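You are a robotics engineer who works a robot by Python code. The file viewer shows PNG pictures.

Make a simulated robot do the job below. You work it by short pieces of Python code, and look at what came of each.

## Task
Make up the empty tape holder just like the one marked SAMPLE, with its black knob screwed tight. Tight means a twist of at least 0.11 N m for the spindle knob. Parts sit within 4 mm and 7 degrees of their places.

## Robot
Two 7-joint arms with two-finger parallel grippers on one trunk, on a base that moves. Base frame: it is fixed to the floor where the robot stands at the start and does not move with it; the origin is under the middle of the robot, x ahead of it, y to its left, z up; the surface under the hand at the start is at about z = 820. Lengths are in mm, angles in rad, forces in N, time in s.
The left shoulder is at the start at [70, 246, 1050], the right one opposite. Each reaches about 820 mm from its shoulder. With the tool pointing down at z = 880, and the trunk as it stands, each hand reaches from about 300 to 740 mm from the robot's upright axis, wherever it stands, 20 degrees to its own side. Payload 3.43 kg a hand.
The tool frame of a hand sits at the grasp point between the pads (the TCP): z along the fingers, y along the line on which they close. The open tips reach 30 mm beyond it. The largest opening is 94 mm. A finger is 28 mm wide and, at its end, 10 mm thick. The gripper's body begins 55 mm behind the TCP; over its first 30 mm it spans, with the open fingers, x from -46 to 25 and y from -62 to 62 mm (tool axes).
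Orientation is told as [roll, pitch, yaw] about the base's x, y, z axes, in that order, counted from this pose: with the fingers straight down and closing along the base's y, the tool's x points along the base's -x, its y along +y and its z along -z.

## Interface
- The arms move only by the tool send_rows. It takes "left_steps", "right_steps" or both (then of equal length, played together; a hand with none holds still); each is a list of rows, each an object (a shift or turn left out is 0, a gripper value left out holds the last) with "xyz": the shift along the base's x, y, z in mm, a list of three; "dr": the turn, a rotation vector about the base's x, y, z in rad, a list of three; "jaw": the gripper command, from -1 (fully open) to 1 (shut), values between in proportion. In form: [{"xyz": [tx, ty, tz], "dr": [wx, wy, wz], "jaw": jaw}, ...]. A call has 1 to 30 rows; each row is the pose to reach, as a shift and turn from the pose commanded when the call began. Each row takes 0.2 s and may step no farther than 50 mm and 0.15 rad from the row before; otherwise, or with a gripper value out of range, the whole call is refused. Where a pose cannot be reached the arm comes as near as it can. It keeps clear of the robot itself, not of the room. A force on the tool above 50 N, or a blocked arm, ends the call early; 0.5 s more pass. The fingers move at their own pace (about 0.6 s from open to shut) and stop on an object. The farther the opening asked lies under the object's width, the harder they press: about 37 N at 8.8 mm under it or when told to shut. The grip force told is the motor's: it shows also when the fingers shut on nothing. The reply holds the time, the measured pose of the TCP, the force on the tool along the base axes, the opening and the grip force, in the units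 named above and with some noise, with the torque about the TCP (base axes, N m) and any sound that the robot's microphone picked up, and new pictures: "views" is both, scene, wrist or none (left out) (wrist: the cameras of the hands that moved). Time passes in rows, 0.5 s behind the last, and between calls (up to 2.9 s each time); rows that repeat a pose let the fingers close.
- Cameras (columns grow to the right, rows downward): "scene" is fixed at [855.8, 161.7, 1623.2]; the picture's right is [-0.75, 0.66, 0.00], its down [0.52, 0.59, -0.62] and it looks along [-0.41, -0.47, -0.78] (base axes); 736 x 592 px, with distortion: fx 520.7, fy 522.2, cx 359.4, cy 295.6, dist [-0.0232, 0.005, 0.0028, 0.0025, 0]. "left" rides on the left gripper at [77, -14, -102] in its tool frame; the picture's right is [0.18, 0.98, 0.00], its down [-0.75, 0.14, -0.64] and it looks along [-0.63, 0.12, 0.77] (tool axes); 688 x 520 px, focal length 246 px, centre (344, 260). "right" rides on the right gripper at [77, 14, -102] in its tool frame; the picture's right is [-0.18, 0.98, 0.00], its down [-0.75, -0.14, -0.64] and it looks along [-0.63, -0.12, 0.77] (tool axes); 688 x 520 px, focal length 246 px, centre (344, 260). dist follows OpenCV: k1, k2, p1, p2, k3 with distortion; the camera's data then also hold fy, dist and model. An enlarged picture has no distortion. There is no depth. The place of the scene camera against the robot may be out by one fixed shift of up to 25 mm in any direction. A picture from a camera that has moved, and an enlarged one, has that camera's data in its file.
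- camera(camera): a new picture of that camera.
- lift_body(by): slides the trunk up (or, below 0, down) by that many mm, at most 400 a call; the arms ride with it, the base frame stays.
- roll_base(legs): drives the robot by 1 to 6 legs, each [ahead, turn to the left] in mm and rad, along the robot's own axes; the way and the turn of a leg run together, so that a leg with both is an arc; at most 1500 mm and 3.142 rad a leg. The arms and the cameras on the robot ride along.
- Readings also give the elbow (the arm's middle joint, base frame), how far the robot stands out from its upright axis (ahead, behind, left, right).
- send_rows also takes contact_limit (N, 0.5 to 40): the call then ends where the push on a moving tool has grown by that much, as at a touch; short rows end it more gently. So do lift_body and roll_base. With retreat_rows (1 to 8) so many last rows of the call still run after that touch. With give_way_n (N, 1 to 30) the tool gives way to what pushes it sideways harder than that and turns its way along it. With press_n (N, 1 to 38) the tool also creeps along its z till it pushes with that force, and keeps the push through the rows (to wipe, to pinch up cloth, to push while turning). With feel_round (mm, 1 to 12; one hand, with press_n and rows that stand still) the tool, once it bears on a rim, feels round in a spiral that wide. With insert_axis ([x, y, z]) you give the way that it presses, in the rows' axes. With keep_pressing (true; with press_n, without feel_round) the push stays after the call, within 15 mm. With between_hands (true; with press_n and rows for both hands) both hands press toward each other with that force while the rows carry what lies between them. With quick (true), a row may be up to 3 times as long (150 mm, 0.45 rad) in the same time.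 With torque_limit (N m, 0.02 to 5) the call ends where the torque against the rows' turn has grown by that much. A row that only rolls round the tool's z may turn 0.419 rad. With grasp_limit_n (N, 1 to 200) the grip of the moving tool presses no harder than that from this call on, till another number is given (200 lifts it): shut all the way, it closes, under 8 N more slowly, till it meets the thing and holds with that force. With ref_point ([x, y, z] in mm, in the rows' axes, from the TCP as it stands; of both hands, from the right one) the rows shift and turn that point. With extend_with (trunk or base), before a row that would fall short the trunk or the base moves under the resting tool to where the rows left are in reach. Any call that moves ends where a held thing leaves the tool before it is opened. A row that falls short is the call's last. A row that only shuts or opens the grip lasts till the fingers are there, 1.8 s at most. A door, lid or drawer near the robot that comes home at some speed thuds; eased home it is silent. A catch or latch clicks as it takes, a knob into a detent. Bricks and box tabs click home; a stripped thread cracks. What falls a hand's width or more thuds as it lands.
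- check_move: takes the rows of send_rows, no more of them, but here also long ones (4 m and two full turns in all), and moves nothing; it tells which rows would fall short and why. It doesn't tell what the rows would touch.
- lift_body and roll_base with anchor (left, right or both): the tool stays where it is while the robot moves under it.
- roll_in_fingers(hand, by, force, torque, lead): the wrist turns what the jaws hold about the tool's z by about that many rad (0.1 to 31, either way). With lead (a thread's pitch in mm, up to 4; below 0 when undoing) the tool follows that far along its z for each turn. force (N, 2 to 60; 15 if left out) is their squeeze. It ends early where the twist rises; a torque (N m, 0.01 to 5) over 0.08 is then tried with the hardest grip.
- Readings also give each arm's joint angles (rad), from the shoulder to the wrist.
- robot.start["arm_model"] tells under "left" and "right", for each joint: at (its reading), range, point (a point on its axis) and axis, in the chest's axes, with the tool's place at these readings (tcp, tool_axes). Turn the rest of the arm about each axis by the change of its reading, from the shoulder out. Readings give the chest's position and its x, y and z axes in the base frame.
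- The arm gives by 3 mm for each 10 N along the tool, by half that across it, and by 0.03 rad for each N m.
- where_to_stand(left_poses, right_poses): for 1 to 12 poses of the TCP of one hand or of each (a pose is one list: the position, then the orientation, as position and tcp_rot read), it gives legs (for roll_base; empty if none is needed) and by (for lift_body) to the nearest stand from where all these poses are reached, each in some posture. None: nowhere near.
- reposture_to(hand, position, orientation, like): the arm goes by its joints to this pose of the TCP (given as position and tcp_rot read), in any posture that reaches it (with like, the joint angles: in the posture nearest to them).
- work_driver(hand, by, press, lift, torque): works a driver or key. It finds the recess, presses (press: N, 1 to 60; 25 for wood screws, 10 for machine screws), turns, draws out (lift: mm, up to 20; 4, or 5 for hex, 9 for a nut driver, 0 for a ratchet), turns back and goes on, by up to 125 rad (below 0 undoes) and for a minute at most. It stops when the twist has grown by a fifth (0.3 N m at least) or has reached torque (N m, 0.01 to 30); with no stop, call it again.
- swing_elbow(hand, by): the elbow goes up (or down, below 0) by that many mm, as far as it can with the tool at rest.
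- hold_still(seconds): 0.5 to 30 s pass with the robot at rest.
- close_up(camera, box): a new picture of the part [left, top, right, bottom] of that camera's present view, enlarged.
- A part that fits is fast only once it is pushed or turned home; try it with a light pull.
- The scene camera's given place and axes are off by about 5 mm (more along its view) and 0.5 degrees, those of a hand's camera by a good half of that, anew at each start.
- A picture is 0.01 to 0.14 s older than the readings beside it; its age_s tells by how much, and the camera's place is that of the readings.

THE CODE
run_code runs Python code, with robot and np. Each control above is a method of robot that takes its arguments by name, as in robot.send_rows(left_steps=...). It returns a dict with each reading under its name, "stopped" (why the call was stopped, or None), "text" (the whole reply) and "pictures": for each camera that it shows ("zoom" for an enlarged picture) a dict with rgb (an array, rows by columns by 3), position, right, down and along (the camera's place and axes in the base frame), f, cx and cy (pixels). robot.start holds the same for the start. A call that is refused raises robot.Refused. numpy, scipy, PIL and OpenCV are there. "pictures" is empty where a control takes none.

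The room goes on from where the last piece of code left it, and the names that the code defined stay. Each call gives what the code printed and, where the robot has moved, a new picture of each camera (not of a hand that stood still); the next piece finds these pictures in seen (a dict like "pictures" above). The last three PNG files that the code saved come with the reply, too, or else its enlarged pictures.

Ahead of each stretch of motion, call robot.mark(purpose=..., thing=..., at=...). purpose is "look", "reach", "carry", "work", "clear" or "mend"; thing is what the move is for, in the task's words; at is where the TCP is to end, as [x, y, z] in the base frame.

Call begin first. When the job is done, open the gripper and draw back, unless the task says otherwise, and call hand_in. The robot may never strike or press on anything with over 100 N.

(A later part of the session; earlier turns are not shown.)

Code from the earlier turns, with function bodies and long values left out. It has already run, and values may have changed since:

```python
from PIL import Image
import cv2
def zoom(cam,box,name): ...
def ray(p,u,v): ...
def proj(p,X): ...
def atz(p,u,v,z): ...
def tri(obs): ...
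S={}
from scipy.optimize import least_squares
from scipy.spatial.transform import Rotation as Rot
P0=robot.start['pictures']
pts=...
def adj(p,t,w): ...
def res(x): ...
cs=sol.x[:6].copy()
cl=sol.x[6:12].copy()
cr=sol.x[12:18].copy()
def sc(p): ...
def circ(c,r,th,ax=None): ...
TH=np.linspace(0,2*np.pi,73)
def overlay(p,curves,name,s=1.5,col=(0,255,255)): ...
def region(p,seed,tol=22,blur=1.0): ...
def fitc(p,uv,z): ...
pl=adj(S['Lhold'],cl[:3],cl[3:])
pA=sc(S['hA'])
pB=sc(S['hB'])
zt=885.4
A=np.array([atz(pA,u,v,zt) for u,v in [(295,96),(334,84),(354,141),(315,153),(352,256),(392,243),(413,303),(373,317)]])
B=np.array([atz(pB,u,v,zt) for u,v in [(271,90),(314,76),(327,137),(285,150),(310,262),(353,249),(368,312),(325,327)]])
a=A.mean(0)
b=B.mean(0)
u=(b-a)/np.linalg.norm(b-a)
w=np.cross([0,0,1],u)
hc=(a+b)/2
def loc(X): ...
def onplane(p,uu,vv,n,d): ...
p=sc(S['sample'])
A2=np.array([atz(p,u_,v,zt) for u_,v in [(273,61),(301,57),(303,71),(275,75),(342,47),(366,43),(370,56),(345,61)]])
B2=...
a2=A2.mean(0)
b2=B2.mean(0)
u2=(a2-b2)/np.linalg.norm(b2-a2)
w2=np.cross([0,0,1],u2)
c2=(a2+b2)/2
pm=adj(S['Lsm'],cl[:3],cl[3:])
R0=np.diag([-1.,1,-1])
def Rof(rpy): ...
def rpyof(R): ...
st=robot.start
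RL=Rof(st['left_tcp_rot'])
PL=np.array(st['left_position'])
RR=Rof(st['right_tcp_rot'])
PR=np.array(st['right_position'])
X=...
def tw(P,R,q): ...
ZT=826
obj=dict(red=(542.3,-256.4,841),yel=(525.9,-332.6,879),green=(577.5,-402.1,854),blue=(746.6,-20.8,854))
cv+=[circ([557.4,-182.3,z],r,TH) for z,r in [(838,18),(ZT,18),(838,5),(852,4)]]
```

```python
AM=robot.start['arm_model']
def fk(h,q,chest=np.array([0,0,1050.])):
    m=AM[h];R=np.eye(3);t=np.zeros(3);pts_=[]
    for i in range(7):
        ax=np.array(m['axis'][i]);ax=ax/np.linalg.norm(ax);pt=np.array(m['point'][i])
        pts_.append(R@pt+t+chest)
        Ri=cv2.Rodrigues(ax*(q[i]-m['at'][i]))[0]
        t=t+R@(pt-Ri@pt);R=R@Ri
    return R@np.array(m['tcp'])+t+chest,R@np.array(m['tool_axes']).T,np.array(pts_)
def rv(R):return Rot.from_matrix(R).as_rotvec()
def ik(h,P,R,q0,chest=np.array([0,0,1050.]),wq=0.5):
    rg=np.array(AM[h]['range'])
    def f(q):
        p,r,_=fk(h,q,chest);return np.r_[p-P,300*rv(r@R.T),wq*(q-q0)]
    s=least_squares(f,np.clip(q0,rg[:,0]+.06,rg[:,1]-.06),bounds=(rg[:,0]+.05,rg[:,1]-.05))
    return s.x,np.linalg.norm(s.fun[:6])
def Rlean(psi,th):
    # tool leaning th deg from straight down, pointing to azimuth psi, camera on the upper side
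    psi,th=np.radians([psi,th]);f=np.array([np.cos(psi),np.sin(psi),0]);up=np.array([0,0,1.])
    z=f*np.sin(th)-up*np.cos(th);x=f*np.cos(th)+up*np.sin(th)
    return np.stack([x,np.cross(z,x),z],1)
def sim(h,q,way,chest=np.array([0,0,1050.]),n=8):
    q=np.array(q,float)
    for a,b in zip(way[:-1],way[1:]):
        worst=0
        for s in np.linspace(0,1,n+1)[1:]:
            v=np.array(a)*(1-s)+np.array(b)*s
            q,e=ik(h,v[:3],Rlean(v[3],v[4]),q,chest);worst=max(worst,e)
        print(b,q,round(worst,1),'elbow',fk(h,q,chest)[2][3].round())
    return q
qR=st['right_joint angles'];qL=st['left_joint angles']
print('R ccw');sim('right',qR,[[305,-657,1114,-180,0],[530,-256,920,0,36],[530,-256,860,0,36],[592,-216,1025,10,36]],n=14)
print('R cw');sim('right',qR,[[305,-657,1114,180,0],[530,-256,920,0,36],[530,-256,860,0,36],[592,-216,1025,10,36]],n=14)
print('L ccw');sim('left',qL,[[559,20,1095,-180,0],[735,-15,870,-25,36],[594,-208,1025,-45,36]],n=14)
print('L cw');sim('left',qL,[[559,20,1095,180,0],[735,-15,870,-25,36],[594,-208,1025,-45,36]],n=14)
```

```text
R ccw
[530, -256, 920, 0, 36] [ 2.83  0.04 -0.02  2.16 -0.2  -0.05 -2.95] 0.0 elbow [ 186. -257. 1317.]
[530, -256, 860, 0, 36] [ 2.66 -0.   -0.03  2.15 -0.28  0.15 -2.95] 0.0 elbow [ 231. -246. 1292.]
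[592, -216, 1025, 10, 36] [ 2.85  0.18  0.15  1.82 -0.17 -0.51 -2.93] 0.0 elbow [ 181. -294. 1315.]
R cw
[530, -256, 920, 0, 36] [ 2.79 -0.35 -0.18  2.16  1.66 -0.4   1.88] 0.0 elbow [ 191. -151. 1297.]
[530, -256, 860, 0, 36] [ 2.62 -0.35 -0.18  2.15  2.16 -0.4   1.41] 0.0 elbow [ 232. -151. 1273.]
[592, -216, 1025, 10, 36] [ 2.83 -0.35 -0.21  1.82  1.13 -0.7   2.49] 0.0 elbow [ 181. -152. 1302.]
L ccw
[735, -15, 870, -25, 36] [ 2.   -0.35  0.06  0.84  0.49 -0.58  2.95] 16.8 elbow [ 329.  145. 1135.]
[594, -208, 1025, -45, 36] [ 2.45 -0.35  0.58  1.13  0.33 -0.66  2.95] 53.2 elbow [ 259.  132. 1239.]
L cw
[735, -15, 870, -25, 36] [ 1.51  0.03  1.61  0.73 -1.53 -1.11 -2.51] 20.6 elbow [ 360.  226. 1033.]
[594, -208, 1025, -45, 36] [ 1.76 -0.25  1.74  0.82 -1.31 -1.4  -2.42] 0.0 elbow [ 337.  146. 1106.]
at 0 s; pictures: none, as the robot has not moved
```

```python
def Rz(a):return Rot.from_rotvec([0,0,a]).as_matrix()
LOW=np.array([-13,0,30.])
def grasp_tcp(c,psi,th,d=3):
    # c: x,y of roll axis and z of the finger tip's lowest corner
    R=Rlean(psi,th);f=np.array([np.cos(np.radians(psi)),np.sin(np.radians(psi)),0])
    return np.array(c,float)-d*f-R@LOW
def chk(way,turn=0,ahead=0,h='right',P=None,R=None,pr=True):
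    P=PR if P is None else P;R=RR if R is None else R
    T=Rz(-turn);o=ahead*np.array([np.cos(turn/2),np.sin(turn/2),0]);rows=[]
    for v in way:
        rows.append(dict(xyz=(T@(np.array(v[:3])-o)-P).tolist(),dr=rv(T@Rlean(v[3],v[4])@R.T).tolist()))
    r=robot.check_move(**{h+'_steps':rows})
    if pr:print(r['text'])
    return r
SP=np.array([602.8,-216.3])
def route(psi):
    g=lambda x,y,z:[*grasp_tcp([x,y,z],psi,36),psi,36]
    return [[400,-480,1060,-105,15],g(542,-256,900),g(542,-256,829),g(542,-256,1000),g(*SP,1000),g(*SP,850),g(540,-186,900),g(746,-21,920),g(746,-21,841),g(700,-80,1000),g(*SP,1010),g(*SP,880),g(540,-200,930),g(526,-333,920),g(526,-333,860),g(*SP,1030),g(*SP,930),g(577,-402,835),g(*SP,1000)]
for psi in(-25,-35):
  for turn in (0,0.26):
    print(psi,turn);r=chk(route(psi),turn)
print(r.keys())
```

```text
-25 0
right hand would fall short: row 3, 8, 9, 10, 11 (row 3: the arm would meet the robot's body; short by 58.0 mm and 0.0 rad; another posture of the arm reaches the last pose; with extend_with the robot looks for a place from which the rows are in reach)
-25 0.26
right hand would fall short: row 2, 3, 4, 5, 6, 7, 8, 9, 10, 11, 12, 13, 14, 15, 16, 17, 18, 19 (row 2: the arm would meet the robot's body; short by 146.0 mm and 0.716 rad; another posture of the arm reaches the last pose; with extend_with the robot looks for a place from which the rows are in reach)
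-35 0
right hand would fall short: row 3, 8, 9, 10, 11 (row 3: the arm would meet the robot's body; short by 33.0 mm and 0.0 rad; another posture of the arm reaches the last pose; with extend_with the robot looks for a place from which the rows are in reach)
-35 0.26
right hand would fall short: row 2, 3, 4, 5, 6 (row 2: the arm would meet the robot's body; short by 150.0 mm and 0.663 rad; another posture of the arm reaches the last pose; with extend_with the robot looks for a place from which the rows are in reach)
dict_keys(['stopped', 'text', 'right hand would fall short', 'pictures'])
at 0 s; pictures: scene
```

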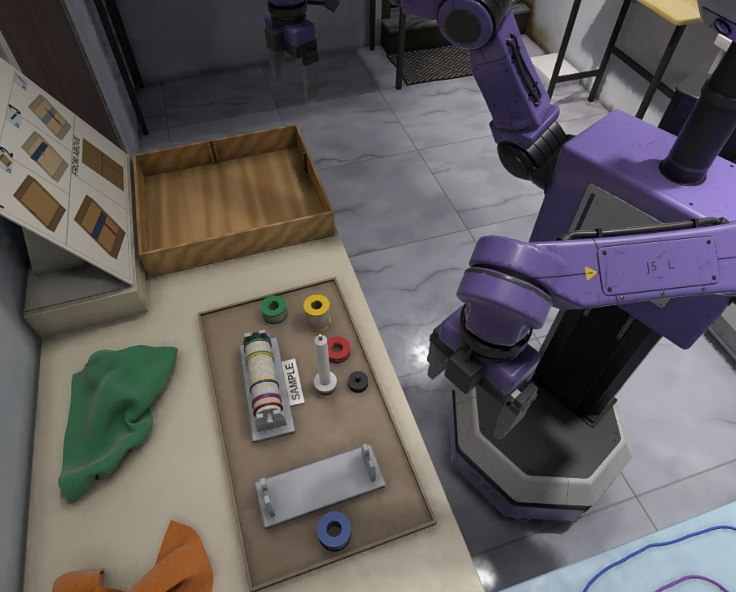

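```python
ps=sc(P0['scene'])
print('edge',atz(ps,345,255,821),atz(ps,485,583,821))
print('tray',[atz(ps,u_,v,834) for u_,v in [(333,277),(436,523),(199,313)]])
pr_=adj(P0['right'],cr[:3],cr[3:]);pl_=adj(P0['left'],cl[:3],cl[3:])
print('traycorner',tri([(ps,333,277),(pr_,516,180)]),tri([(ps,436,523),(pl_,364,181)]))
print('box',tri([(ps,333,210),(pr_,475,151)]),tri([(ps,298,125),(pr_,193,75)]))
def Rl(psi,th): return Rlean(psi+180,-th)   # camera on the lower side
LOW=np.array([13,0,30.])
def grasp_tcp(c,psi,th,d=3):
    R=Rl(psi,th);f=np.array([np.cos(np.radians(psi)),np.sin(np.radians(psi)),0])
    return np.array(c,float)-d*f-R@LOW
def chk(way,turn=0,ahead=0,h='right',P=None,R=None,pr=True,lift=0):
    P=PR if P is None else P;R=RR if R is None else R
    T=Rz(-turn);o=ahead*np.array([np.cos(turn/2),np.sin(turn/2),0])+[0,0,lift];rows=[]
    for v in way:
        rows.append(dict(xyz=(T@(np.array(v[:3])-o)-P).tolist(),dr=rv(T@Rl(v[3],v[4])@R.T).tolist()))
    r=robot.check_move(**{h+'_steps':rows})
    if pr:print(r['text'])
    return r
def route(psi,blue=True):
    g=lambda x,y,z,ps_=psi:[*grasp_tcp([x,y,z],ps_,45),ps_,45]
    w=[g(542,-256,900),g(542,-256,829),g(542,-256,1000),g(*SP,1000),g(*SP,850),g(540,-216,900)]
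    if blue:w+=[g(746,-21,920,-15),g(746,-21,841,-15),g(700,-80,1000),g(*SP,1010),g(*SP,880),g(540,-216,930)]
    w+=[[526,-333,950,0,0],[526,-333,890,0,0],[*SP,1060,0,0],[*SP,950,0,0],[*SP,1030,0,0],[577,-402,865,0,0],[*SP,1040,0,0],[557,-182,860,0,0],[*SP,1030,0,0],[520,-216,960,0,50],[590,-216,920,0,85],[590,-216,980,0,85]]
    if blue:w+=[[719,-88,885,-22,-5]]
    return w
for psi in(5,-25):
  for turn,ah,lift,blue in ((0,0,0,False),(0.26,0,0,True),(0.26,30,0,True),(0.26,30,-80,True)):
    print(psi,turn,ah,lift);r=chk(route(psi,blue),turn,ah,lift=lift)
g=lambda x,y,z,ps_:[*grasp_tcp([x,y,z],ps_,45),ps_,45]
r=chk([g(746,-21,920,-22),g(746,-21,841,-22),g(700,-80,1000,-30),g(*SP,1010,-45),g(*SP,880,-45)],h='left',P=PL,R=RL)
```

```text
edge [ 372.08 -433.38  821.  ] [630.61 166.93 821.  ]
tray [array([ 437.33, -394.22,  834.  ]), array([627.06,  68.28, 834.  ]), array([ 688.28, -496.71,  834.  ])]
traycorner (array([ 432.6, -397.2,  827.8]), [2.0, 2.0]) (array([624.9,  66.1, 824.5]), [1.3, 1.3])
box (array([ 348.4, -496.9,  891.7]), [0.4, 0.4]) (array([ 211.8, -802.3,  887.2]), [2.0, 2.0])
5 0 0 0
right hand would fall short: row 3, 4, 16 (row 3: the arm would meet the robot's body; short by 52.0 mm and 0.0 rad; another posture of the arm reaches the last pose; with extend_with the robot looks for a place from which the rows are in reach)
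5 0.26 0 0
right hand would fall short: row 3, 4, 13, 14, 15, 16, 17, 18, 19, 20, 21, 22, 23 (row 3: the arm would meet the robot's body; short by 63.0 mm and 0.0 rad; another posture of the arm reaches the last pose; with extend_with the robot looks for a place from which the rows are in reach)
5 0.26 30 0
right hand would fall short: row 1, 2, 3, 4, 5, 6, 7, 8, 9, 10, 12, 13, 14, 15, 16, 17, 18, 19, 20, 21, 22, 23, 24, 25 (row 1: joint 1, 4 at its end (1 is at the shoulder); short by 26.0 mm and 0.052 rad; another posture of the arm reaches the last pose; with extend_with the robot looks for a place from which the rows are in reach)
5 0.26 30 -80
right hand would fall short: row 1, 2, 3, 4, 5, 6, 7, 8, 9, 10, 11, 12, 13, 22, 23, 24, 25 (row 1: the arm would meet the robot's body; short by 94.0 mm and 0.244 rad; another posture of the arm reaches the last pose; with extend_with the robot looks for a place from which the rows are in reach)
-25 0 0 0
right hand would fall short: row 1, 2, 7, 8, 9, 10, 11, 12, 13, 14, 15, 16 (row 1: the arm would meet the robot's body; short by 186.0 mm and 0.332 rad; another posture of the arm reaches the last pose; with extend_with the robot looks for a place from which the rows are in reach)
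-25 0.26 0 0
right hand would fall short: row 1, 2, 3, 4, 5, 13, 14, 15, 16, 17, 18, 19, 20, 21, 22, 23 (row 1: the arm would meet the robot's body; short by 35.0 mm and 0.105 rad; another posture of the arm reaches the last pose; with extend_with the robot looks for a place from which the rows are in reach)
-25 0.26 30 0
right hand would fall short: row 1, 2, 3, 4, 5, 6, 7, 8, 9, 10, 11, 12, 13, 14, 15, 16, 17, 18, 19, 21, 22, 23, 24, 25 (row 1: the arm would meet the robot's body; short by 113.0 mm and 0.332 rad; another posture of the arm reaches the last pose; with extend_with the robot looks for a place from which the rows are in reach)
-25 0.26 30 -80
right hand would fall short: row 1, 2, 3, 4, 5, 6, 7, 8, 9, 10, 11, 12, 13, 15, 16, 17, 18, 19, 20, 21, 22, 23, 24, 25 (row 1: joint 2, 5 at its end (1 is at the shoulder); short by 113.0 mm and 0.367 rad; another posture of the arm reaches the last pose; with extend_with the robot looks for a place from which the rows are in reach)
every row is in reach
at 0 s; pictures: scene
```

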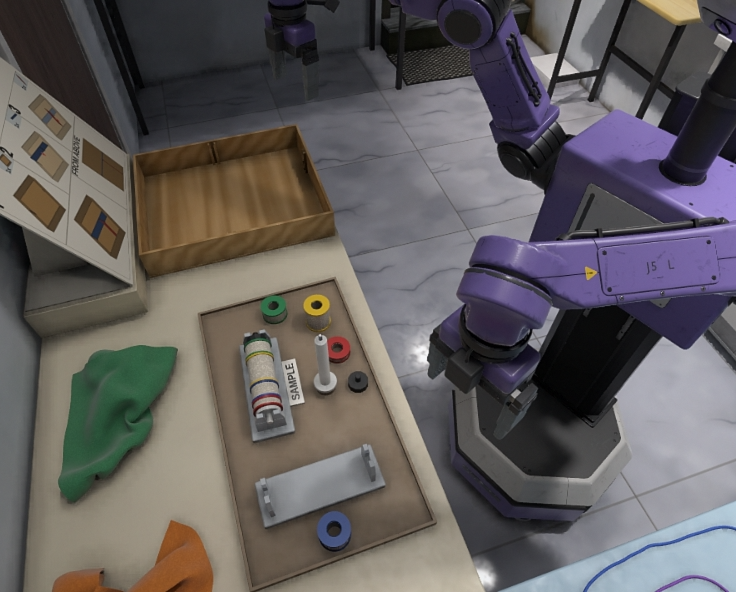

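```python
print([S[k]['position'] for k in ('Lf','Lsm','Lry','Lhold')])
r=chk([g(542,-256,875,-25),g(542,-256,829,-25),g(545,-250,1000,-27),g(*SP,1000,-30),g(*SP,850,-30),g(555,-188,890,-30),g(600,-100,940,-25),g(746,-21,920,-22),g(746,-21,841,-22),g(700,-80,1000,-30),g(*SP,1010,-30),g(*SP,880,-30),g(520,-150,930,-30)],h='left',P=PL,R=RL)
r=chk([[526,-333,950,0,0],[526,-333,890,0,0],[526,-333,1040,0,0],[*SP,1060,0,0],[*SP,950,0,0],[*SP,1030,0,0],[577,-402,865,0,0],[*SP,1040,0,0],[557,-182,860,0,0],[*SP,1030,0,0]])
S['Lf2']=zoom('left',[140,165,320,315],'a.png')
S['Rf1']=zoom('right',[150,195,330,345],'b.png')
S['Rf2']=zoom('right',[385,170,565,320],'c.png')
```

```text
[array([ 481.9,    6.4, 1195.2]), array([ 481.9,    6.4, 1195.2]), array([ 481.9,    6.4, 1195.2]), array([ 481.9,    6.4, 1195.2])]
every row is in reach
every row is in reach
at 0 s; pictures: scene, a.png, b.png, c.png
```

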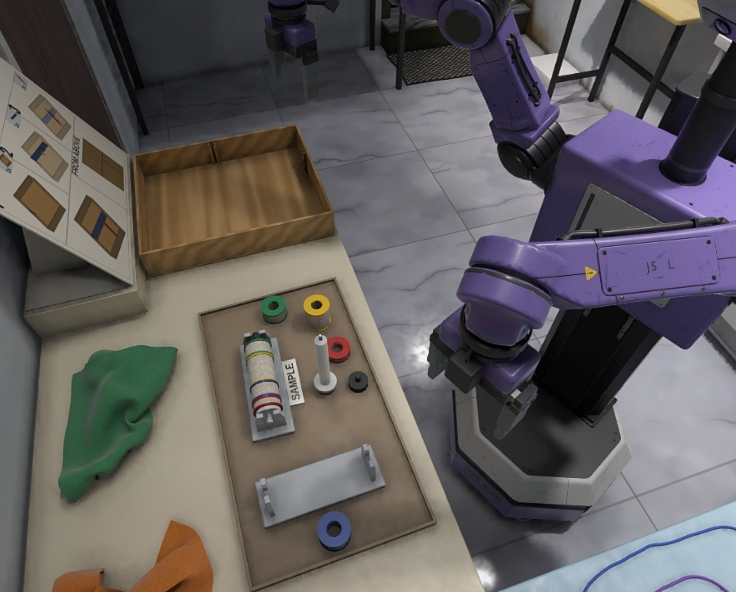

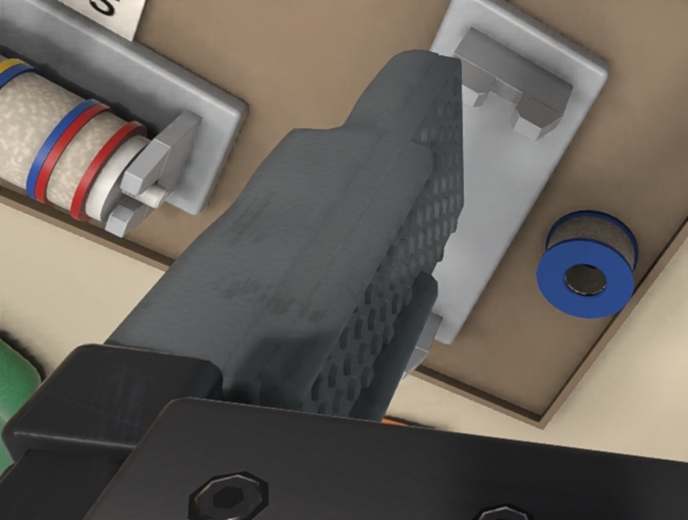

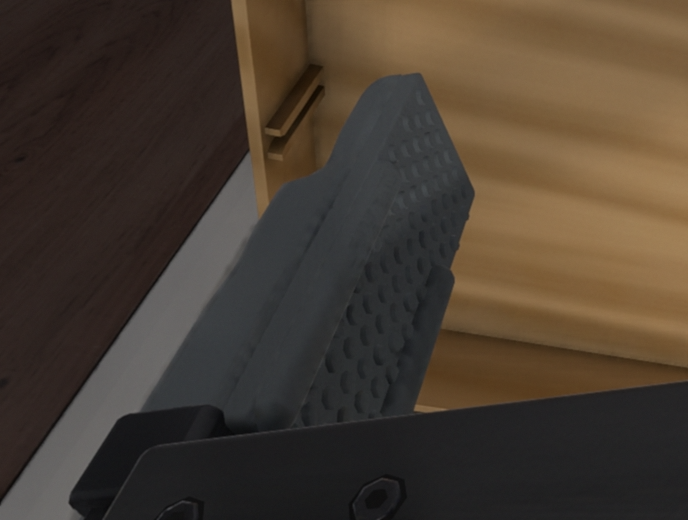

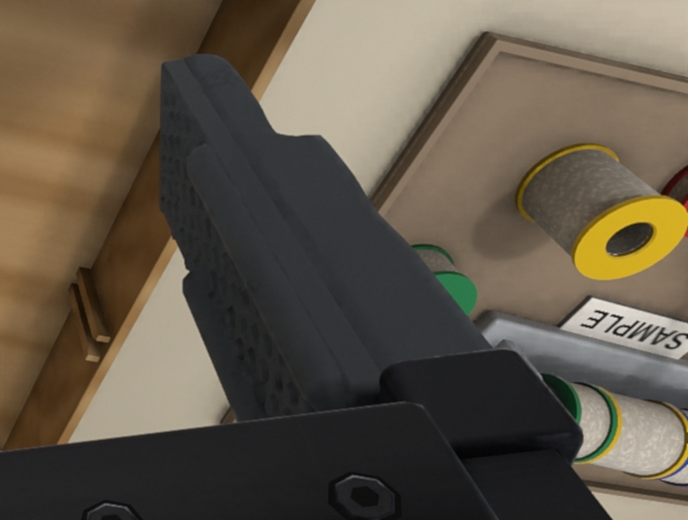

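```python
def camtool(h):
    s=-1 if h=='left' else 1
    C=np.array([77,14.4*s,-102.]);al=np.array([-0.6308,-0.1182*s,0.7669]);al/=np.linalg.norm(al)
    ri=np.cross([0,0,-1.],al);ri/=np.linalg.norm(ri)
    if ri[1]<0:ri=-ri
    return dict(position=C,right=ri,down=np.cross(al,ri),along=al)
print(camtool('left'),camtool('right'))
def intool(p,h,x=np.zeros(6)):
    q=dict(p);q.update(camtool(h));return adj(q,x[:3],x[3:])
def pose_from(p,h):
    c=camtool(h);A_=np.stack([p['right'],p['down'],p['along']],1);B_=np.stack([c['right'],c['down'],c['along']],1)
    R=Rot.from_matrix(A_@B_.T).as_matrix();return p['position']-R@c['position'],R
for h in('left','right'):
    P_,R_=pose_from(P0[h],h);print(h,P_,rpyof(R_)*1000)
F=dict(left=[(S['Lf'],203,60,1,1),(S['Lf'],145,184,-1,1),(S['Lf2'],461,57,1,-1),(S['Lf2'],464,204,-1,-1)],
       right=[(S['Rf1'],420,73,1,-1),(S['Rf1'],475,193,-1,-1),(S['Rf2'],162,64,1,1),(S['Rf2'],161,208,-1,1)])
for h in F:
    for p,u_,v,a_,b_ in F[h]: print(h,a_,b_,atz(intool(p,h),u_,v,30))
def rs(x):
    r=[]
    for i,h in enumerate(F):
        for p,u_,v,a_,b_ in F[h]: r+=list((proj(intool(p,h,x[6*i:6*i+6]),[a_*x[12],b_*x[13],x[14]])[0]-[u_,v])/1.5)
        r+=list(x[6*i:6*i+3]/2)+list(x[6*i+3:6*i+6]/.004)
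    return np.r_[r,(x[12]-13.5)/1,(x[13]-47.3)/.5,(x[14]-29.7)/.5]
s=least_squares(rs,np.r_[np.zeros(12),14,47,30],x_scale=[1,1,1,.001,.001,.001]*2+[1,1,1]);print(s.cost,s.x[:12].reshape(2,6)*[1,1,1,1e3,1e3,1e3],s.x[12:])
HC=dict(left=s.x[:6].copy(),right=s.x[6:12].copy())
```

```text
{'position': array([  77. ,  -14.4, -102. ]), 'right': array([0.18, 0.98, 0.  ]), 'down': array([-0.75,  0.14, -0.64]), 'along': array([-0.63,  0.12,  0.77])} {'position': array([  77. ,   14.4, -102. ]), 'right': array([-0.18,  0.98,  0.  ]), 'down': array([-0.75, -0.14, -0.64]), 'along': array([-0.63, -0.12,  0.77])}
left [ 559.     20.87 1093.28] [ 1.49 -0.8  -1.06]
right [ 303.47 -657.14 1114.6 ] [-1.65  0.3   0.39]
left 1 1 [14.59 49.46 30.  ]
left -1 1 [-12.85  49.27  30.  ]
left 1 -1 [ 15.77 -47.93  30.  ]
left -1 -1 [-11.86 -47.98  30.  ]
right 1 -1 [ 11.82 -48.55  30.  ]
right -1 -1 [-15.24 -48.47  30.  ]
right 1 1 [11.81 47.05 30.  ]
right -1 1 [-16.34  47.33  30.  ]
7.133737460562117 [[-2.66 -0.24  1.97  3.79 -1.38 -5.56]
 [ 1.49  0.79 -0.    1.97  1.5  -1.76]] [13.64 47.71 29.58]
at 0 s; pictures: none, as the robot has not moved
```

```python
def hcam(p,h,x=None,dP=np.zeros(3),dw=np.zeros(3)):
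    x=HC[h] if x is None else x
    if '_pose' not in p: p['_pose']=pose_from(p,h)
    P_,R_=p['_pose'];P_=P_+dP;R_=cv2.Rodrigues(np.array(dw,float))[0]@R_;q=intool(p,h,x)
    q['position']=P_+R_@q['position']
    for k in('right','down','along'):q[k]=R_@q[k]
    return q
pts['u1']=[('s',S['hA'],413,303),('l',S['Lhold'],376,226)]
pts['u2']=[('s',S['hA'],352,256),('l',S['Lhold'],338,226)]
pts['stub']=[('s',S['sample'],391,460),('l',S['Lsm'],425,405)]
pts['su']=[('s',S['sample'],366,43),('l',S['Lstud'],100,190)]
HN=dict(l='left',r='right')
EXTRA=[]
def bundle():
    global cs,PT
    names=list(pts);X0=np.array([tri([((sc(o[1]) if o[0]=='s' else hcam(o[1],HN[o[0][0]])),o[2],o[3]) for o in pts[n]])[0] for n in names])
    views=sorted({o[0] for n in names for o in pts[n] if o[0]!='s'});nv=len(views)
    def res(x):
        c={'s':x[0:6],'l':x[6:12],'r':x[12:18]};V=dict(zip(views,x[21:21+6*nv].reshape(-1,6)));X=x[21+6*nv:].reshape(-1,3);r=[];cache={}
        for n,Xi in zip(names,X):
            for k,p,u,v in pts[n]:
                if id(p) not in cache: cache[id(p)]=adj(p,c[k][:3],c[k][3:]) if k=='s' else hcam(p,HN[k[0]],c[k[0]],V[k][:3],V[k][3:])
                r+=list((proj(cache[id(p)],Xi)[0]-[u,v])/1.5)
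        for p,Xk,u,v,sg in EXTRA: r+=list((proj(adj(p,x[:3],x[3:6]),Xk)[0]-[u,v])/sg)
        r+=list(x[0:3]/14)+list(x[3:6]/0.006)+list(rs(x[6:21]))
        for k in V:r+=list(V[k][:3]/.6)+list(V[k][3:]/.0015)
        return np.array(r)
    x0=np.r_[cs,HC['left'],HC['right'],13.6,47.6,29.6,np.zeros(6*nv),X0.ravel()]
    sol=least_squares(res,x0,x_scale=np.r_[[1,1,1,.001,.001,.001]*3,1,1,1,[1,1,1,.001,.001,.001]*nv,np.ones(X0.size)],loss='soft_l1',f_scale=2,max_nfev=15)
    print(sol.cost);print(sol.x[:18].reshape(3,6)*[1,1,1,1000,1000,1000],sol.x[18:21])
    cs=sol.x[:6].copy();HC['left']=sol.x[6:12].copy();HC['right']=sol.x[12:18].copy()
    PT=dict(zip(names,sol.x[21+6*nv:].reshape(-1,3)))
    for n in PT:print(n,PT[n])
bundle()

CMD=dict(left=[np.array([559.,21.,1094.2]),R0.copy(),-1.],right=[np.array([304.4,-656.8,1115.]),R0.copy(),-1.])
def jaw(gap):return float(np.clip(1-2*gap/94,-1,1))
def plan(h,way,step=40,astep=0.12,blend=25,ramp=3,n=None):
    # way: list of (P,R,jaw or None); rounded corners, eased ends
    P,R,J=CMD[h];W=[(P,R,J)]
    for w_ in way:W.append((np.array(w_[0],float),W[-1][1] if w_[1] is None else w_[1],W[-1][2] if len(w_)<3 or w_[2] is None else w_[2]))
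    L=np.r_[0,np.cumsum([max(np.linalg.norm(b[0]-a[0]),np.linalg.norm(rv(b[1]@a[1].T))*step/astep,1e-3) for a,b in zip(W[:-1],W[1:])])]
    Q=[Rot.from_matrix(w_[1]).as_quat() for w_ in W]
    from scipy.spatial.transform import Slerp
    sl=Slerp(L,Rot.from_quat(Q));PP=np.array([w_[0] for w_ in W]);JJ=[w_[2] for w_ in W]
    N=n or max(2,int(np.ceil(L[-1]/step+ramp)))
    v=np.minimum(1,np.minimum(np.arange(N)+.6,N-np.arange(N)-.4)/max(ramp,.5));s=np.cumsum(v)/v.sum()*L[-1]
    out=[]
    for si in s:
        b=max(0,min(blend,si,L[-1]-si));ss=np.clip(np.linspace(si-b,si+b,15),0,L[-1])
        out.append((np.array([np.interp(ss,L,PP[:,k]).mean() for k in range(3)]),sl(ss).mean().as_matrix(),float(np.interp(si,L,JJ))))
    return out
def torows(h,poses,withjaw=True):
    P,R,J=CMD[h];rows=[]
    chg=any(abs(p[2]-J)>1e-6 for p in poses)
    for p in poses:
        d=dict(xyz=(p[0]-P).round(3).tolist(),dr=rv(p[1]@R.T).round(5).tolist())
        if chg:d['jaw']=round(p[2],4)
        rows.append(d)
    return rows
def show(r,hs):
    print('t',r.get('clock'),'stopped',r['stopped'],[l for l in r['text'].split('\n') if ':' not in l or l.split(':')[0] not in robot.start])
    for h in hs:
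        print(h,'P',r[h+'_position'],'cmd',CMD[h][0],'rerr',(rv(Rof(r[h+'_tcp_rot'])@CMD[h][1].T)*1000).round(),'F',r[h+'_wrist_force'],'T',r[h+'_ft_torque'],'gap',r[h+'_finger_gap'],r[h+'_grasp_force'],'q',r[h+'_joint angles'],'el',r[h+'_elbow'])
def play(left=None,right=None,**kw):
    global last
    d={h:p for h,p in(('left',left),('right',right)) if p}
    r=robot.send_rows(**{h+'_steps':torows(h,p) for h,p in d.items()},**kw);last=r
    for h,p in d.items():
        CMD[h]=[p[-1][0].copy(),p[-1][1].copy(),p[-1][2]]
    show(r,d)
    if r['stopped']:
        for h in d: CMD[h][0]=np.array(r[h+'_position'],float)
    return r
def test(left=None,right=None):
    t=robot.check_move(**{h+'_steps':torows(h,p) for h,p in(('left',left),('right',right)) if p})['text'];print(t);return t.startswith('every')
def grip(h,j,n=1):return [(CMD[h][0].copy(),CMD[h][1].copy(),j)]*n
pl1=plan('left',[(grasp_tcp([530,-245,900],-25,45),Rl(-25,43),jaw(66)),(grasp_tcp([542.5,-256,856],-25,45),Rl(-25,45))],step=45,astep=.13)
print(len(pl1));test(pl1)
```

```text
22.006311990428376
[[-2.84 -7.55 11.63 -2.08 -0.92 -6.77]
 [-2.82 -0.34  2.27  2.36 -1.24 -4.79]
 [ 1.63  0.4   0.26 -1.74 -0.99  0.3 ]] [13.6  47.63 29.57]
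stud [ 604.7  -216.41  982.54]
knobpin [ 559.17 -182.77  851.54]
red [ 544.07 -256.68  839.64]
yel [ 526.95 -333.28  876.4 ]
blue [748.1  -20.91 852.3 ]
h1 [621.01 -83.95 830.72]
h2 [646.61 -22.18 834.47]
lab1 [ 612.02 -295.6   826.28]
lab2 [ 652.45 -215.16  827.41]
u1 [652.26 -40.79 883.91]
u2 [654.29 -52.15 884.09]
stub [ 724.3  -204.86  870.71]
su [ 632.46 -347.37  883.5 ]
11
every row is in reach
at 0 s; pictures: scene
```

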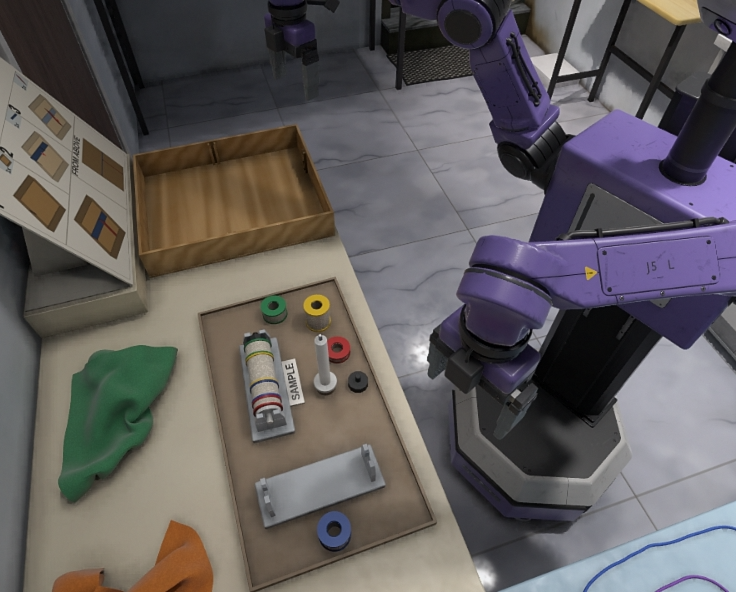

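```python
LOW=np.array([13.6,0,29.8])
pl1=plan('left',[(grasp_tcp([530,-245,900],-25,45),Rl(-25,43),jaw(66)),(grasp_tcp([544,-256.7,852],-25,45),Rl(-25,45))],step=42,astep=.12)
robot.mark(purpose='reach',thing='red tape roll',at=grasp_tcp([544,-256.7,827],-25,45).round().tolist())
r=play(pl1)
S['v1s']=zoom('scene',[280,280,420,400],'a.png')
S['v1l']=zoom('left',[230,90,490,290],'b.png')
```

```text
t 4.2 stopped None ["left joints allow a turn about the tool's z of: [4.538, -1.396]"]
left P [532.3, -251.4, 881.8] cmd [ 530.9  -250.59  882.69] rerr [ 1. -0. -4.] F [1.0, -0.7, 0.8] T [-0.01, -0.02, -0.01] gap 67.6 0.0 q [1.792, -0.351, 1.229, 1.143, -1.689, -1.112, 1.632] el [329.4, 120.6, 1097.7]
at 4 s; pictures: scene, left, a.png, b.png
```

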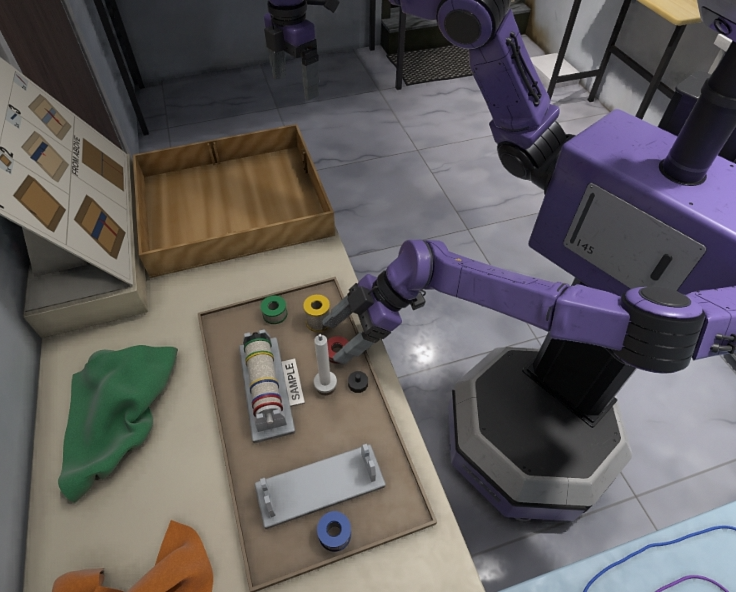

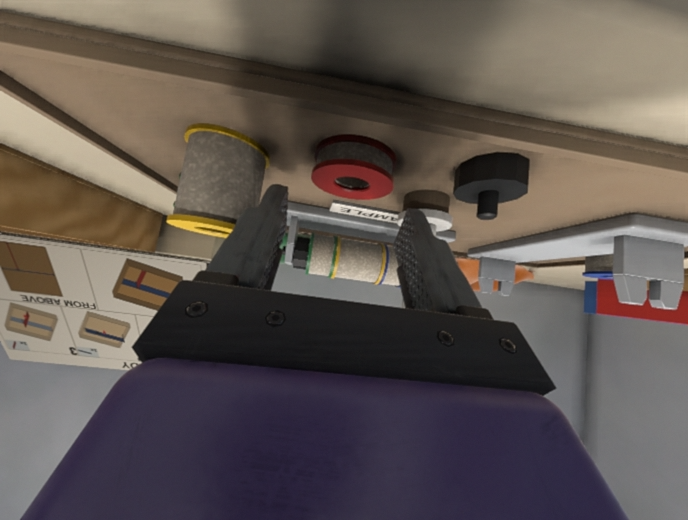

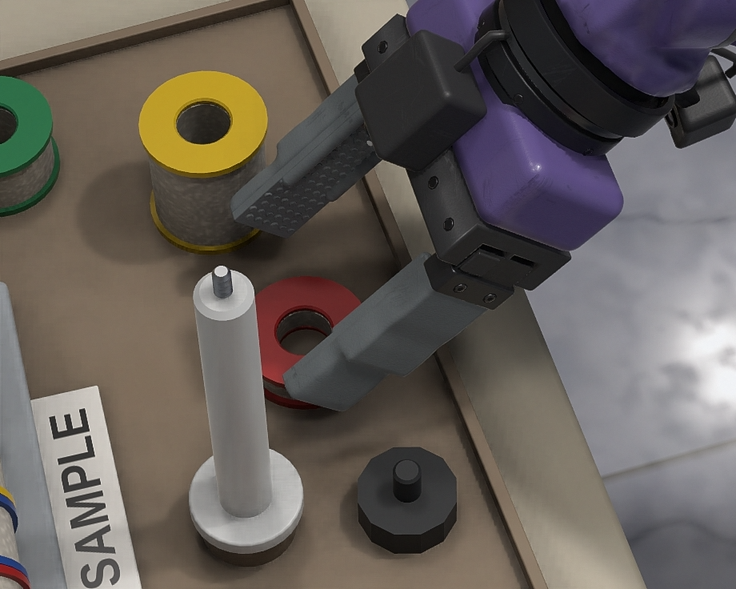

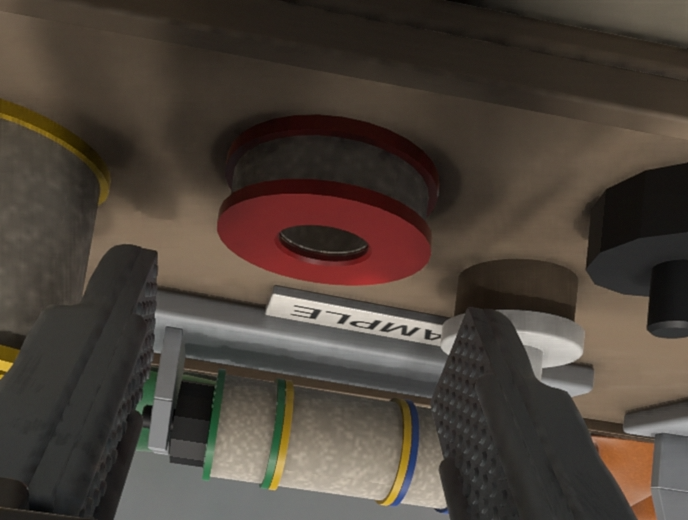

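```python
S['v1k']=zoom('left',[440,135,555,222],'c.png')
S['v1h']=zoom('left',[560,205,688,320],'c.png')
S['v1m']=zoom('left',[275,205,405,300],'d.png')
def fingers(P,R,gap):
    return [tw(P,R,[[-13.6,s_*gap/2,-42],[-13.6,s_*gap/2,29.6],[13.6,s_*gap/2,29.6],[13.6,s_*gap/2,-42]]) for s_ in(-1,1)]
P_,R_=pose_from(S['v1l'],'left');print(P_,rv(R_@CMD['left'][1].T)*1000, pose_from(seen['left'],'left')[0])
ZT=824.6
cv=fingers(np.array(r['left_position']),Rof(r['left_tcp_rot']),68.6)
cv+=[circ([544.07,-256.7,z],23.6,TH) for z in(ZT,839.6)]+[circ([526.95,-333.3,z],23.6,TH) for z in(ZT,877)]
cv+=[circ([604.7,-216.4,z],r_,TH) for z,r_ in [(970,9.8),(844,20),(839,20),(ZT,17)]]
cv+=[circ([559.2,-182.7,z],r_,TH) for z,r_ in [(837.6,18),(ZT,18),(851.5,4)]]
overlay(sc(S['v1s']),cv,'a.png');overlay(hcam(S['v1l'],'left'),cv,'b.png',1.8)
Image.fromarray(np.hstack([S['v1k']['rgb'],S['v1h']['rgb']])).save('c.png')
```

```text
[ 531.23 -251.64  881.49] [ 1.57 -0.26 -4.34] [ 531.23 -251.64  881.49]
at 4 s; pictures: a.png, b.png, c.png
```

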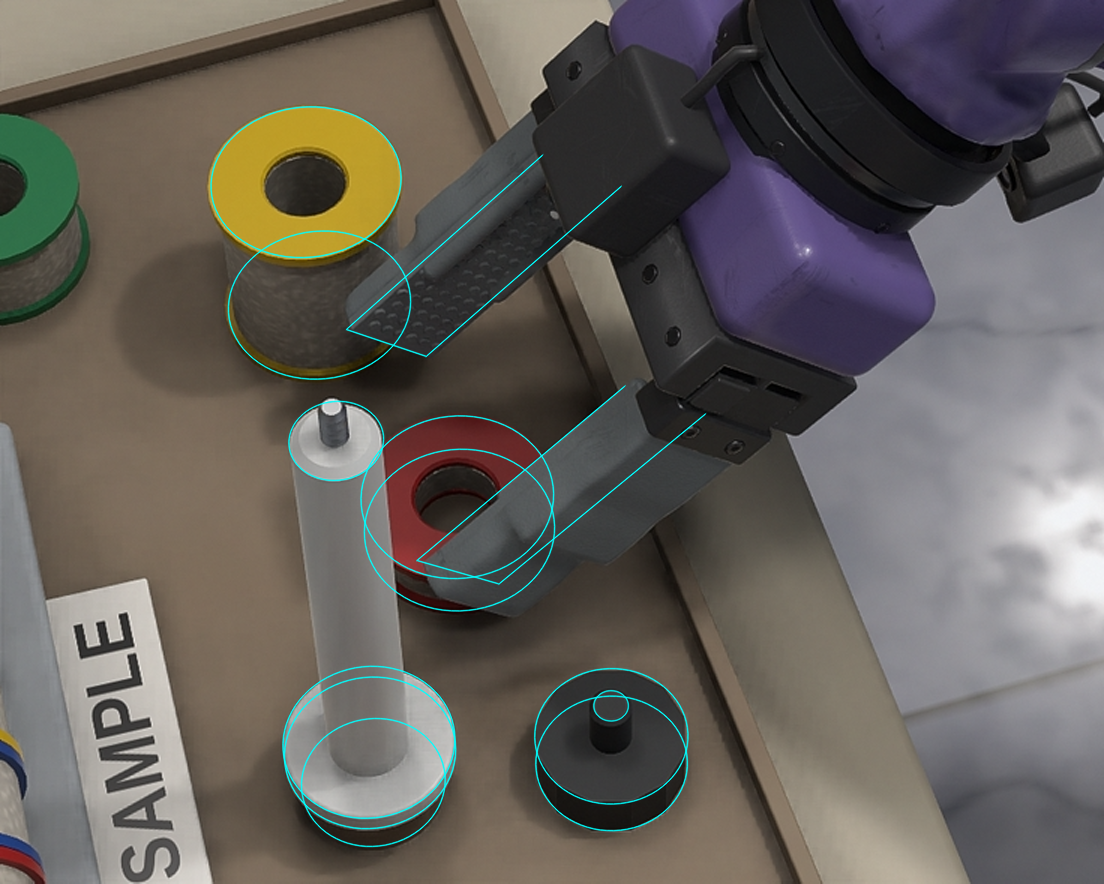

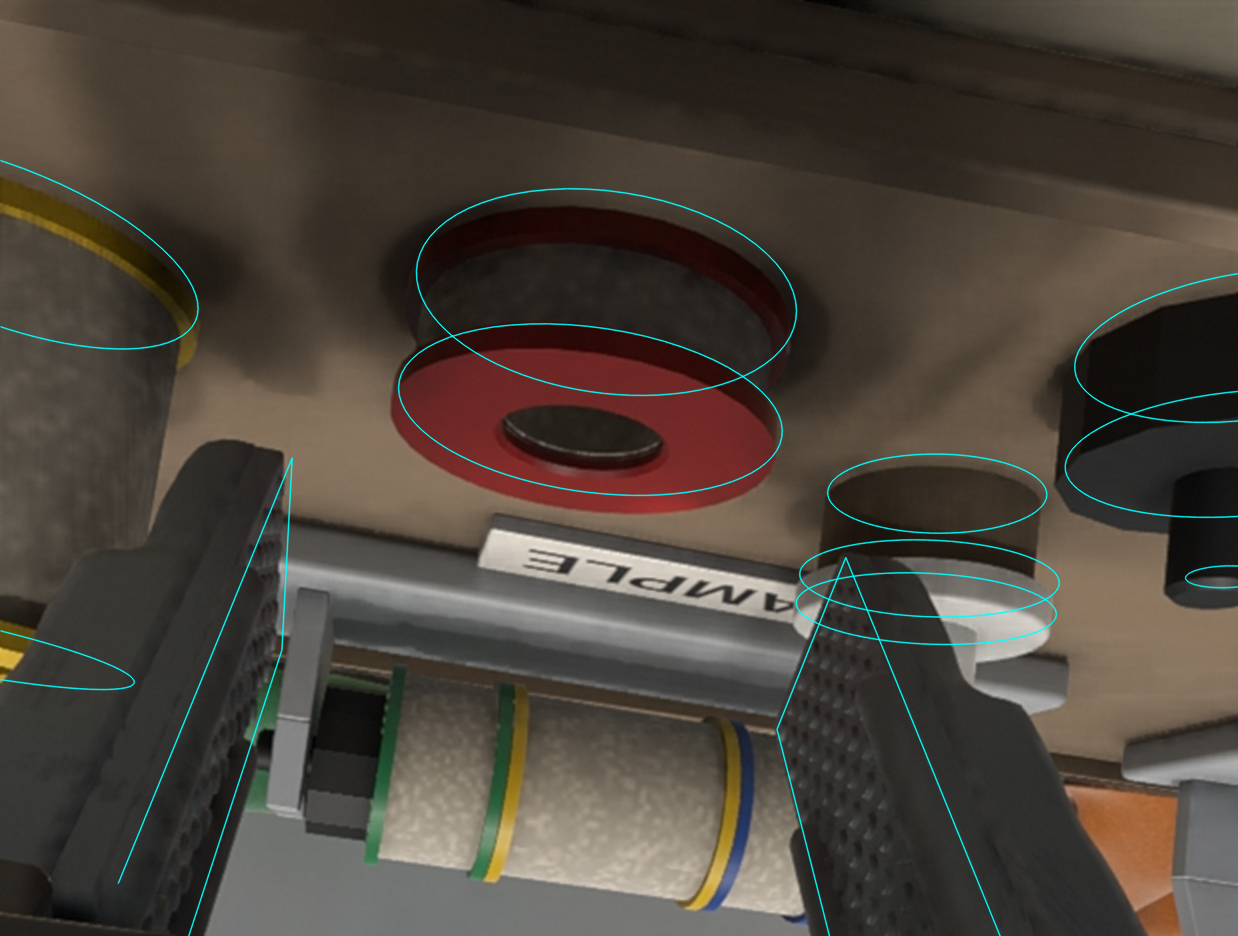

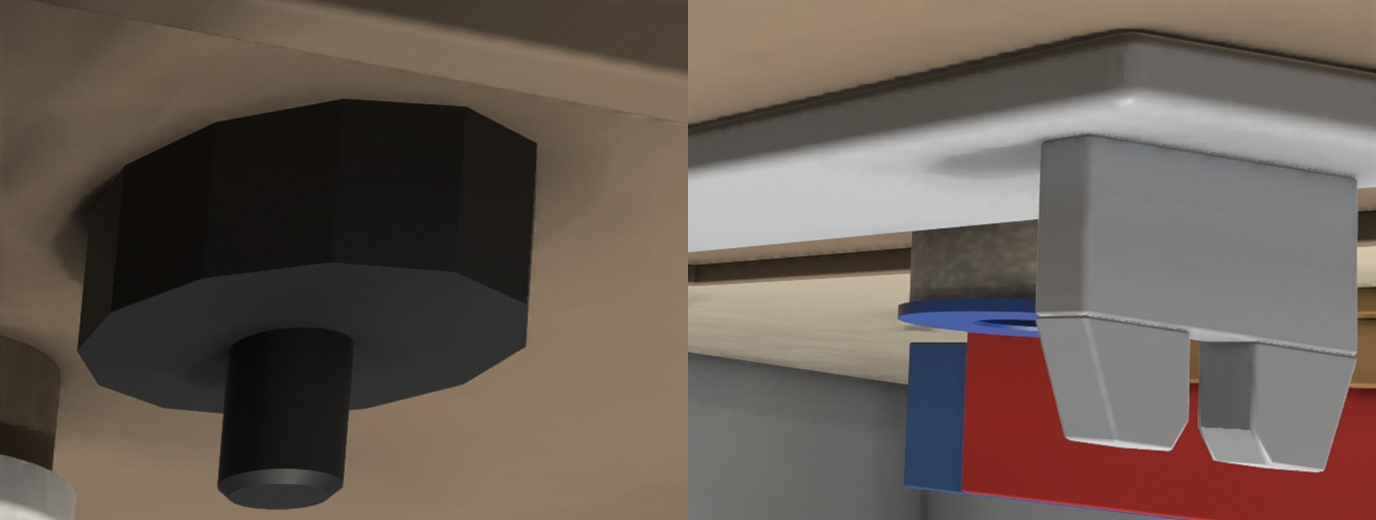

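```python
pts['red'].append(('l1',S['v1l'],323.5,245))
pts['knobpin'].append(('l1',S['v1k'],280,496))
pts['lab1'].append(('l1',S['v1l'],272,295))
pts['u1'].append(('l1',S['v1h'],636,471))
pts['u0']=[('s',S['hA'],334,84),('l1',S['v1h'],427,443)]
for k in('h1','h2'):pts.pop(k)
Pm=(np.array(r['left_position'])+P_)/2
EXTRA.append((S['v1s'],tw(Pm,R_,[-13.6,-34.6,29.6])[0],232,218.5,2.5))
EXTRA.append((S['v1s'],tw(Pm,R_,[13.6,-34.6,29.6])[0],285,237,2.5))
bundle()
ZT=PT['red'][2]-15.5
cv=fingers(Pm,R_,69)
cv+=[circ([*PT['red'][:2],z],23.6,TH) for z in(ZT,ZT+15.5)]+[circ([*PT['yel'][:2],z],23.6,TH) for z in(ZT,ZT+53)]
cv+=[circ([*PT['stud'][:2],z],r_,TH) for z,r_ in [(PT['stud'][2]-12.5,9.8),(ZT+20,20),(ZT+15,20),(ZT,17)]]
cv+=[circ([*PT['knobpin'][:2],z],r_,TH) for z,r_ in [(ZT+14,18),(ZT,18),(ZT+26,4)]]
overlay(sc(S['v1s']),cv,'a.png');overlay(hcam(S['v1l'],'left'),cv,'b.png',1.8)
```

```text
20.168143100567903
[[-3.58 -8.42 11.24 -2.24 -0.74 -6.09]
 [-2.25 -0.41  1.6   2.65 -2.22 -5.18]
 [ 2.25  0.55 -0.29 -1.62 -2.73  0.82]] [13.67 47.88 29.57]
stud [ 604.72 -216.6   983.96]
knobpin [ 559.32 -182.91  853.4 ]
red [ 544.26 -256.92  841.13]
yel [ 527.12 -333.42  877.82]
blue [747.76 -21.47 854.23]
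lab1 [ 612.2  -295.67  828.53]
lab2 [ 652.4  -215.47  829.11]
u1 [651.98 -41.34 885.31]
u2 [654.14 -52.63 885.97]
stub [ 724.07 -204.82  872.79]
su [ 632.5  -347.19  885.47]
u0 [638.16 -74.57 885.48]
at 4 s; pictures: a.png, b.png
```

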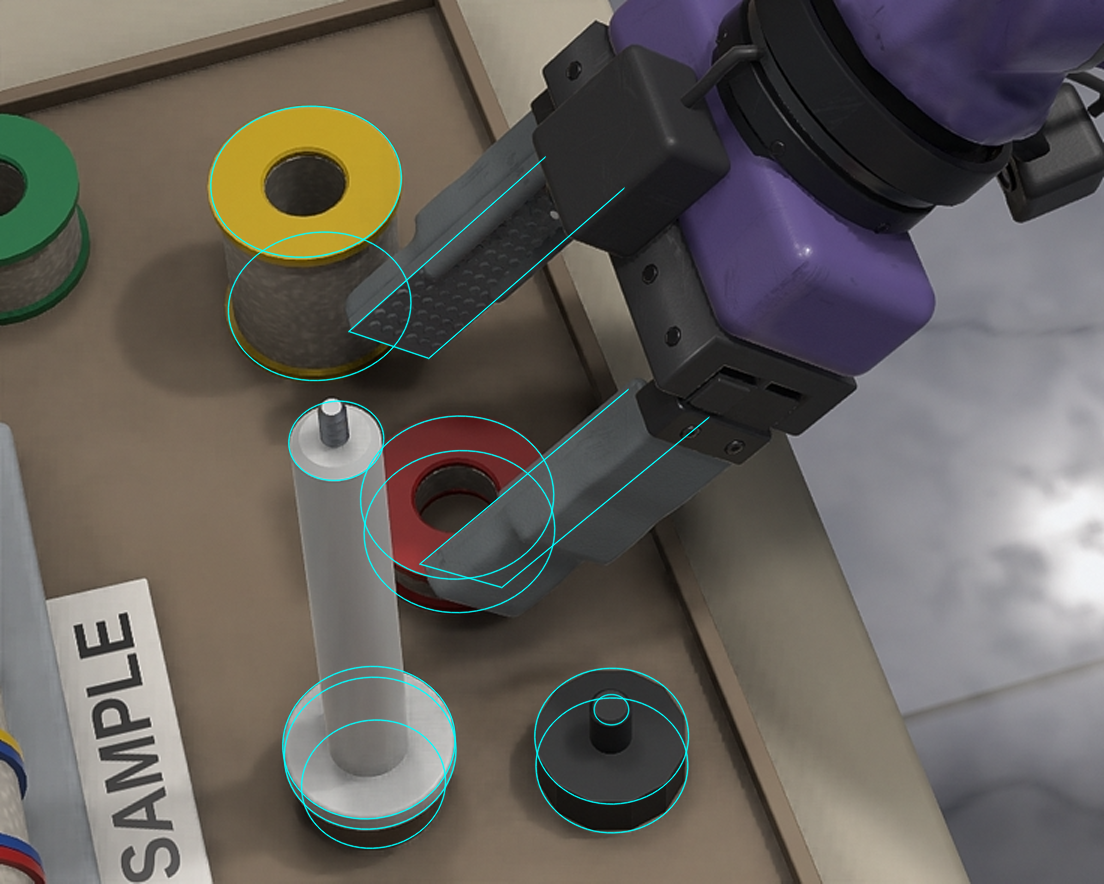

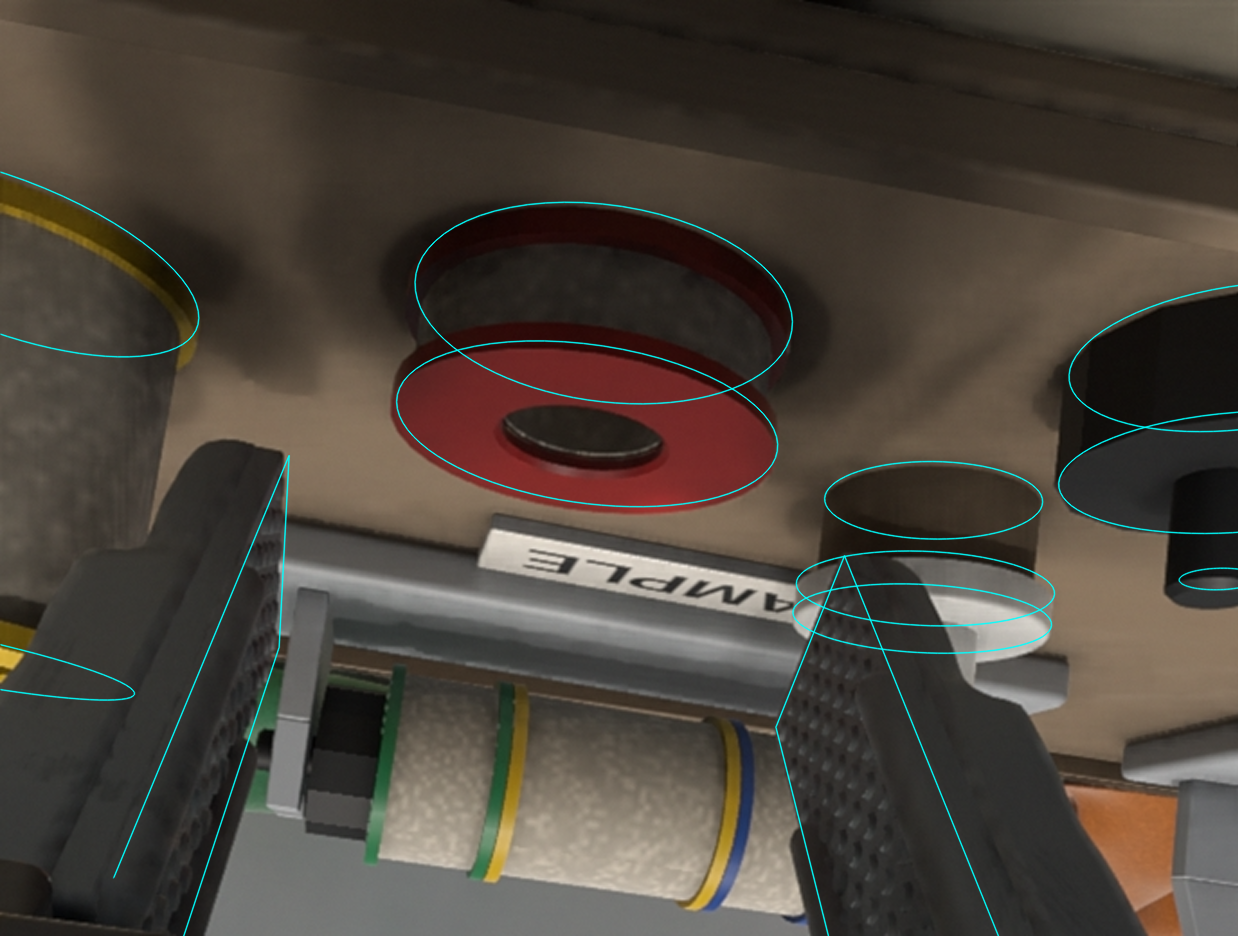

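```python
CMD['left'][0]=CMD['left'][0]+[0.7,-0.7,-0.9]
ZT=826.2
G=grasp_tcp([544.1,-257.1,828.6],-25,45,d=2.5)
r=play(plan('left',[(G,None,jaw(58))],step=12,ramp=2))
r=play(grip('left',1),grasp_limit_n=18)
S['v2s']=zoom('scene',[290,310,390,390],'a.png')
S['v2l']=zoom('left',[270,150,430,270],'b.png')
```

```text
t 5.3 stopped None ["left joints allow a turn about the tool's z of: [2.443, -1.396]"]
left P [530.6, -249.6, 858.4] cmd [ 531.45 -251.2   859.29] rerr [ 2. -1. -4.] F [0.1, -1.0, -0.3] T [-0.02, 0.0, 0.02] gap 59.5 0.1 q [1.768, -0.361, 1.183, 1.141, -1.728, -1.075, 1.662] el [325.1, 118.7, 1089.2]
t 6.3 stopped None ['left_mean force: [-0.19, 0.06, 0.36]', 'right_mean force: [0.12, -0.17, 0.05]', "left joints allow a turn about the tool's z of: [2.443, -1.396]"]
left P [530.4, -249.9, 858.0] cmd [ 531.45 -251.2   859.29] rerr [ 2. -1. -4.] F [0.5, 0.4, 0.5] T [-0.01, -0.04, -0.03] gap 46.7 17.7 q [1.766, -0.363, 1.182, 1.138, -1.728, -1.075, 1.662] el [325.1, 118.7, 1089.2]
at 6 s; pictures: scene, left, a.png, b.png
```

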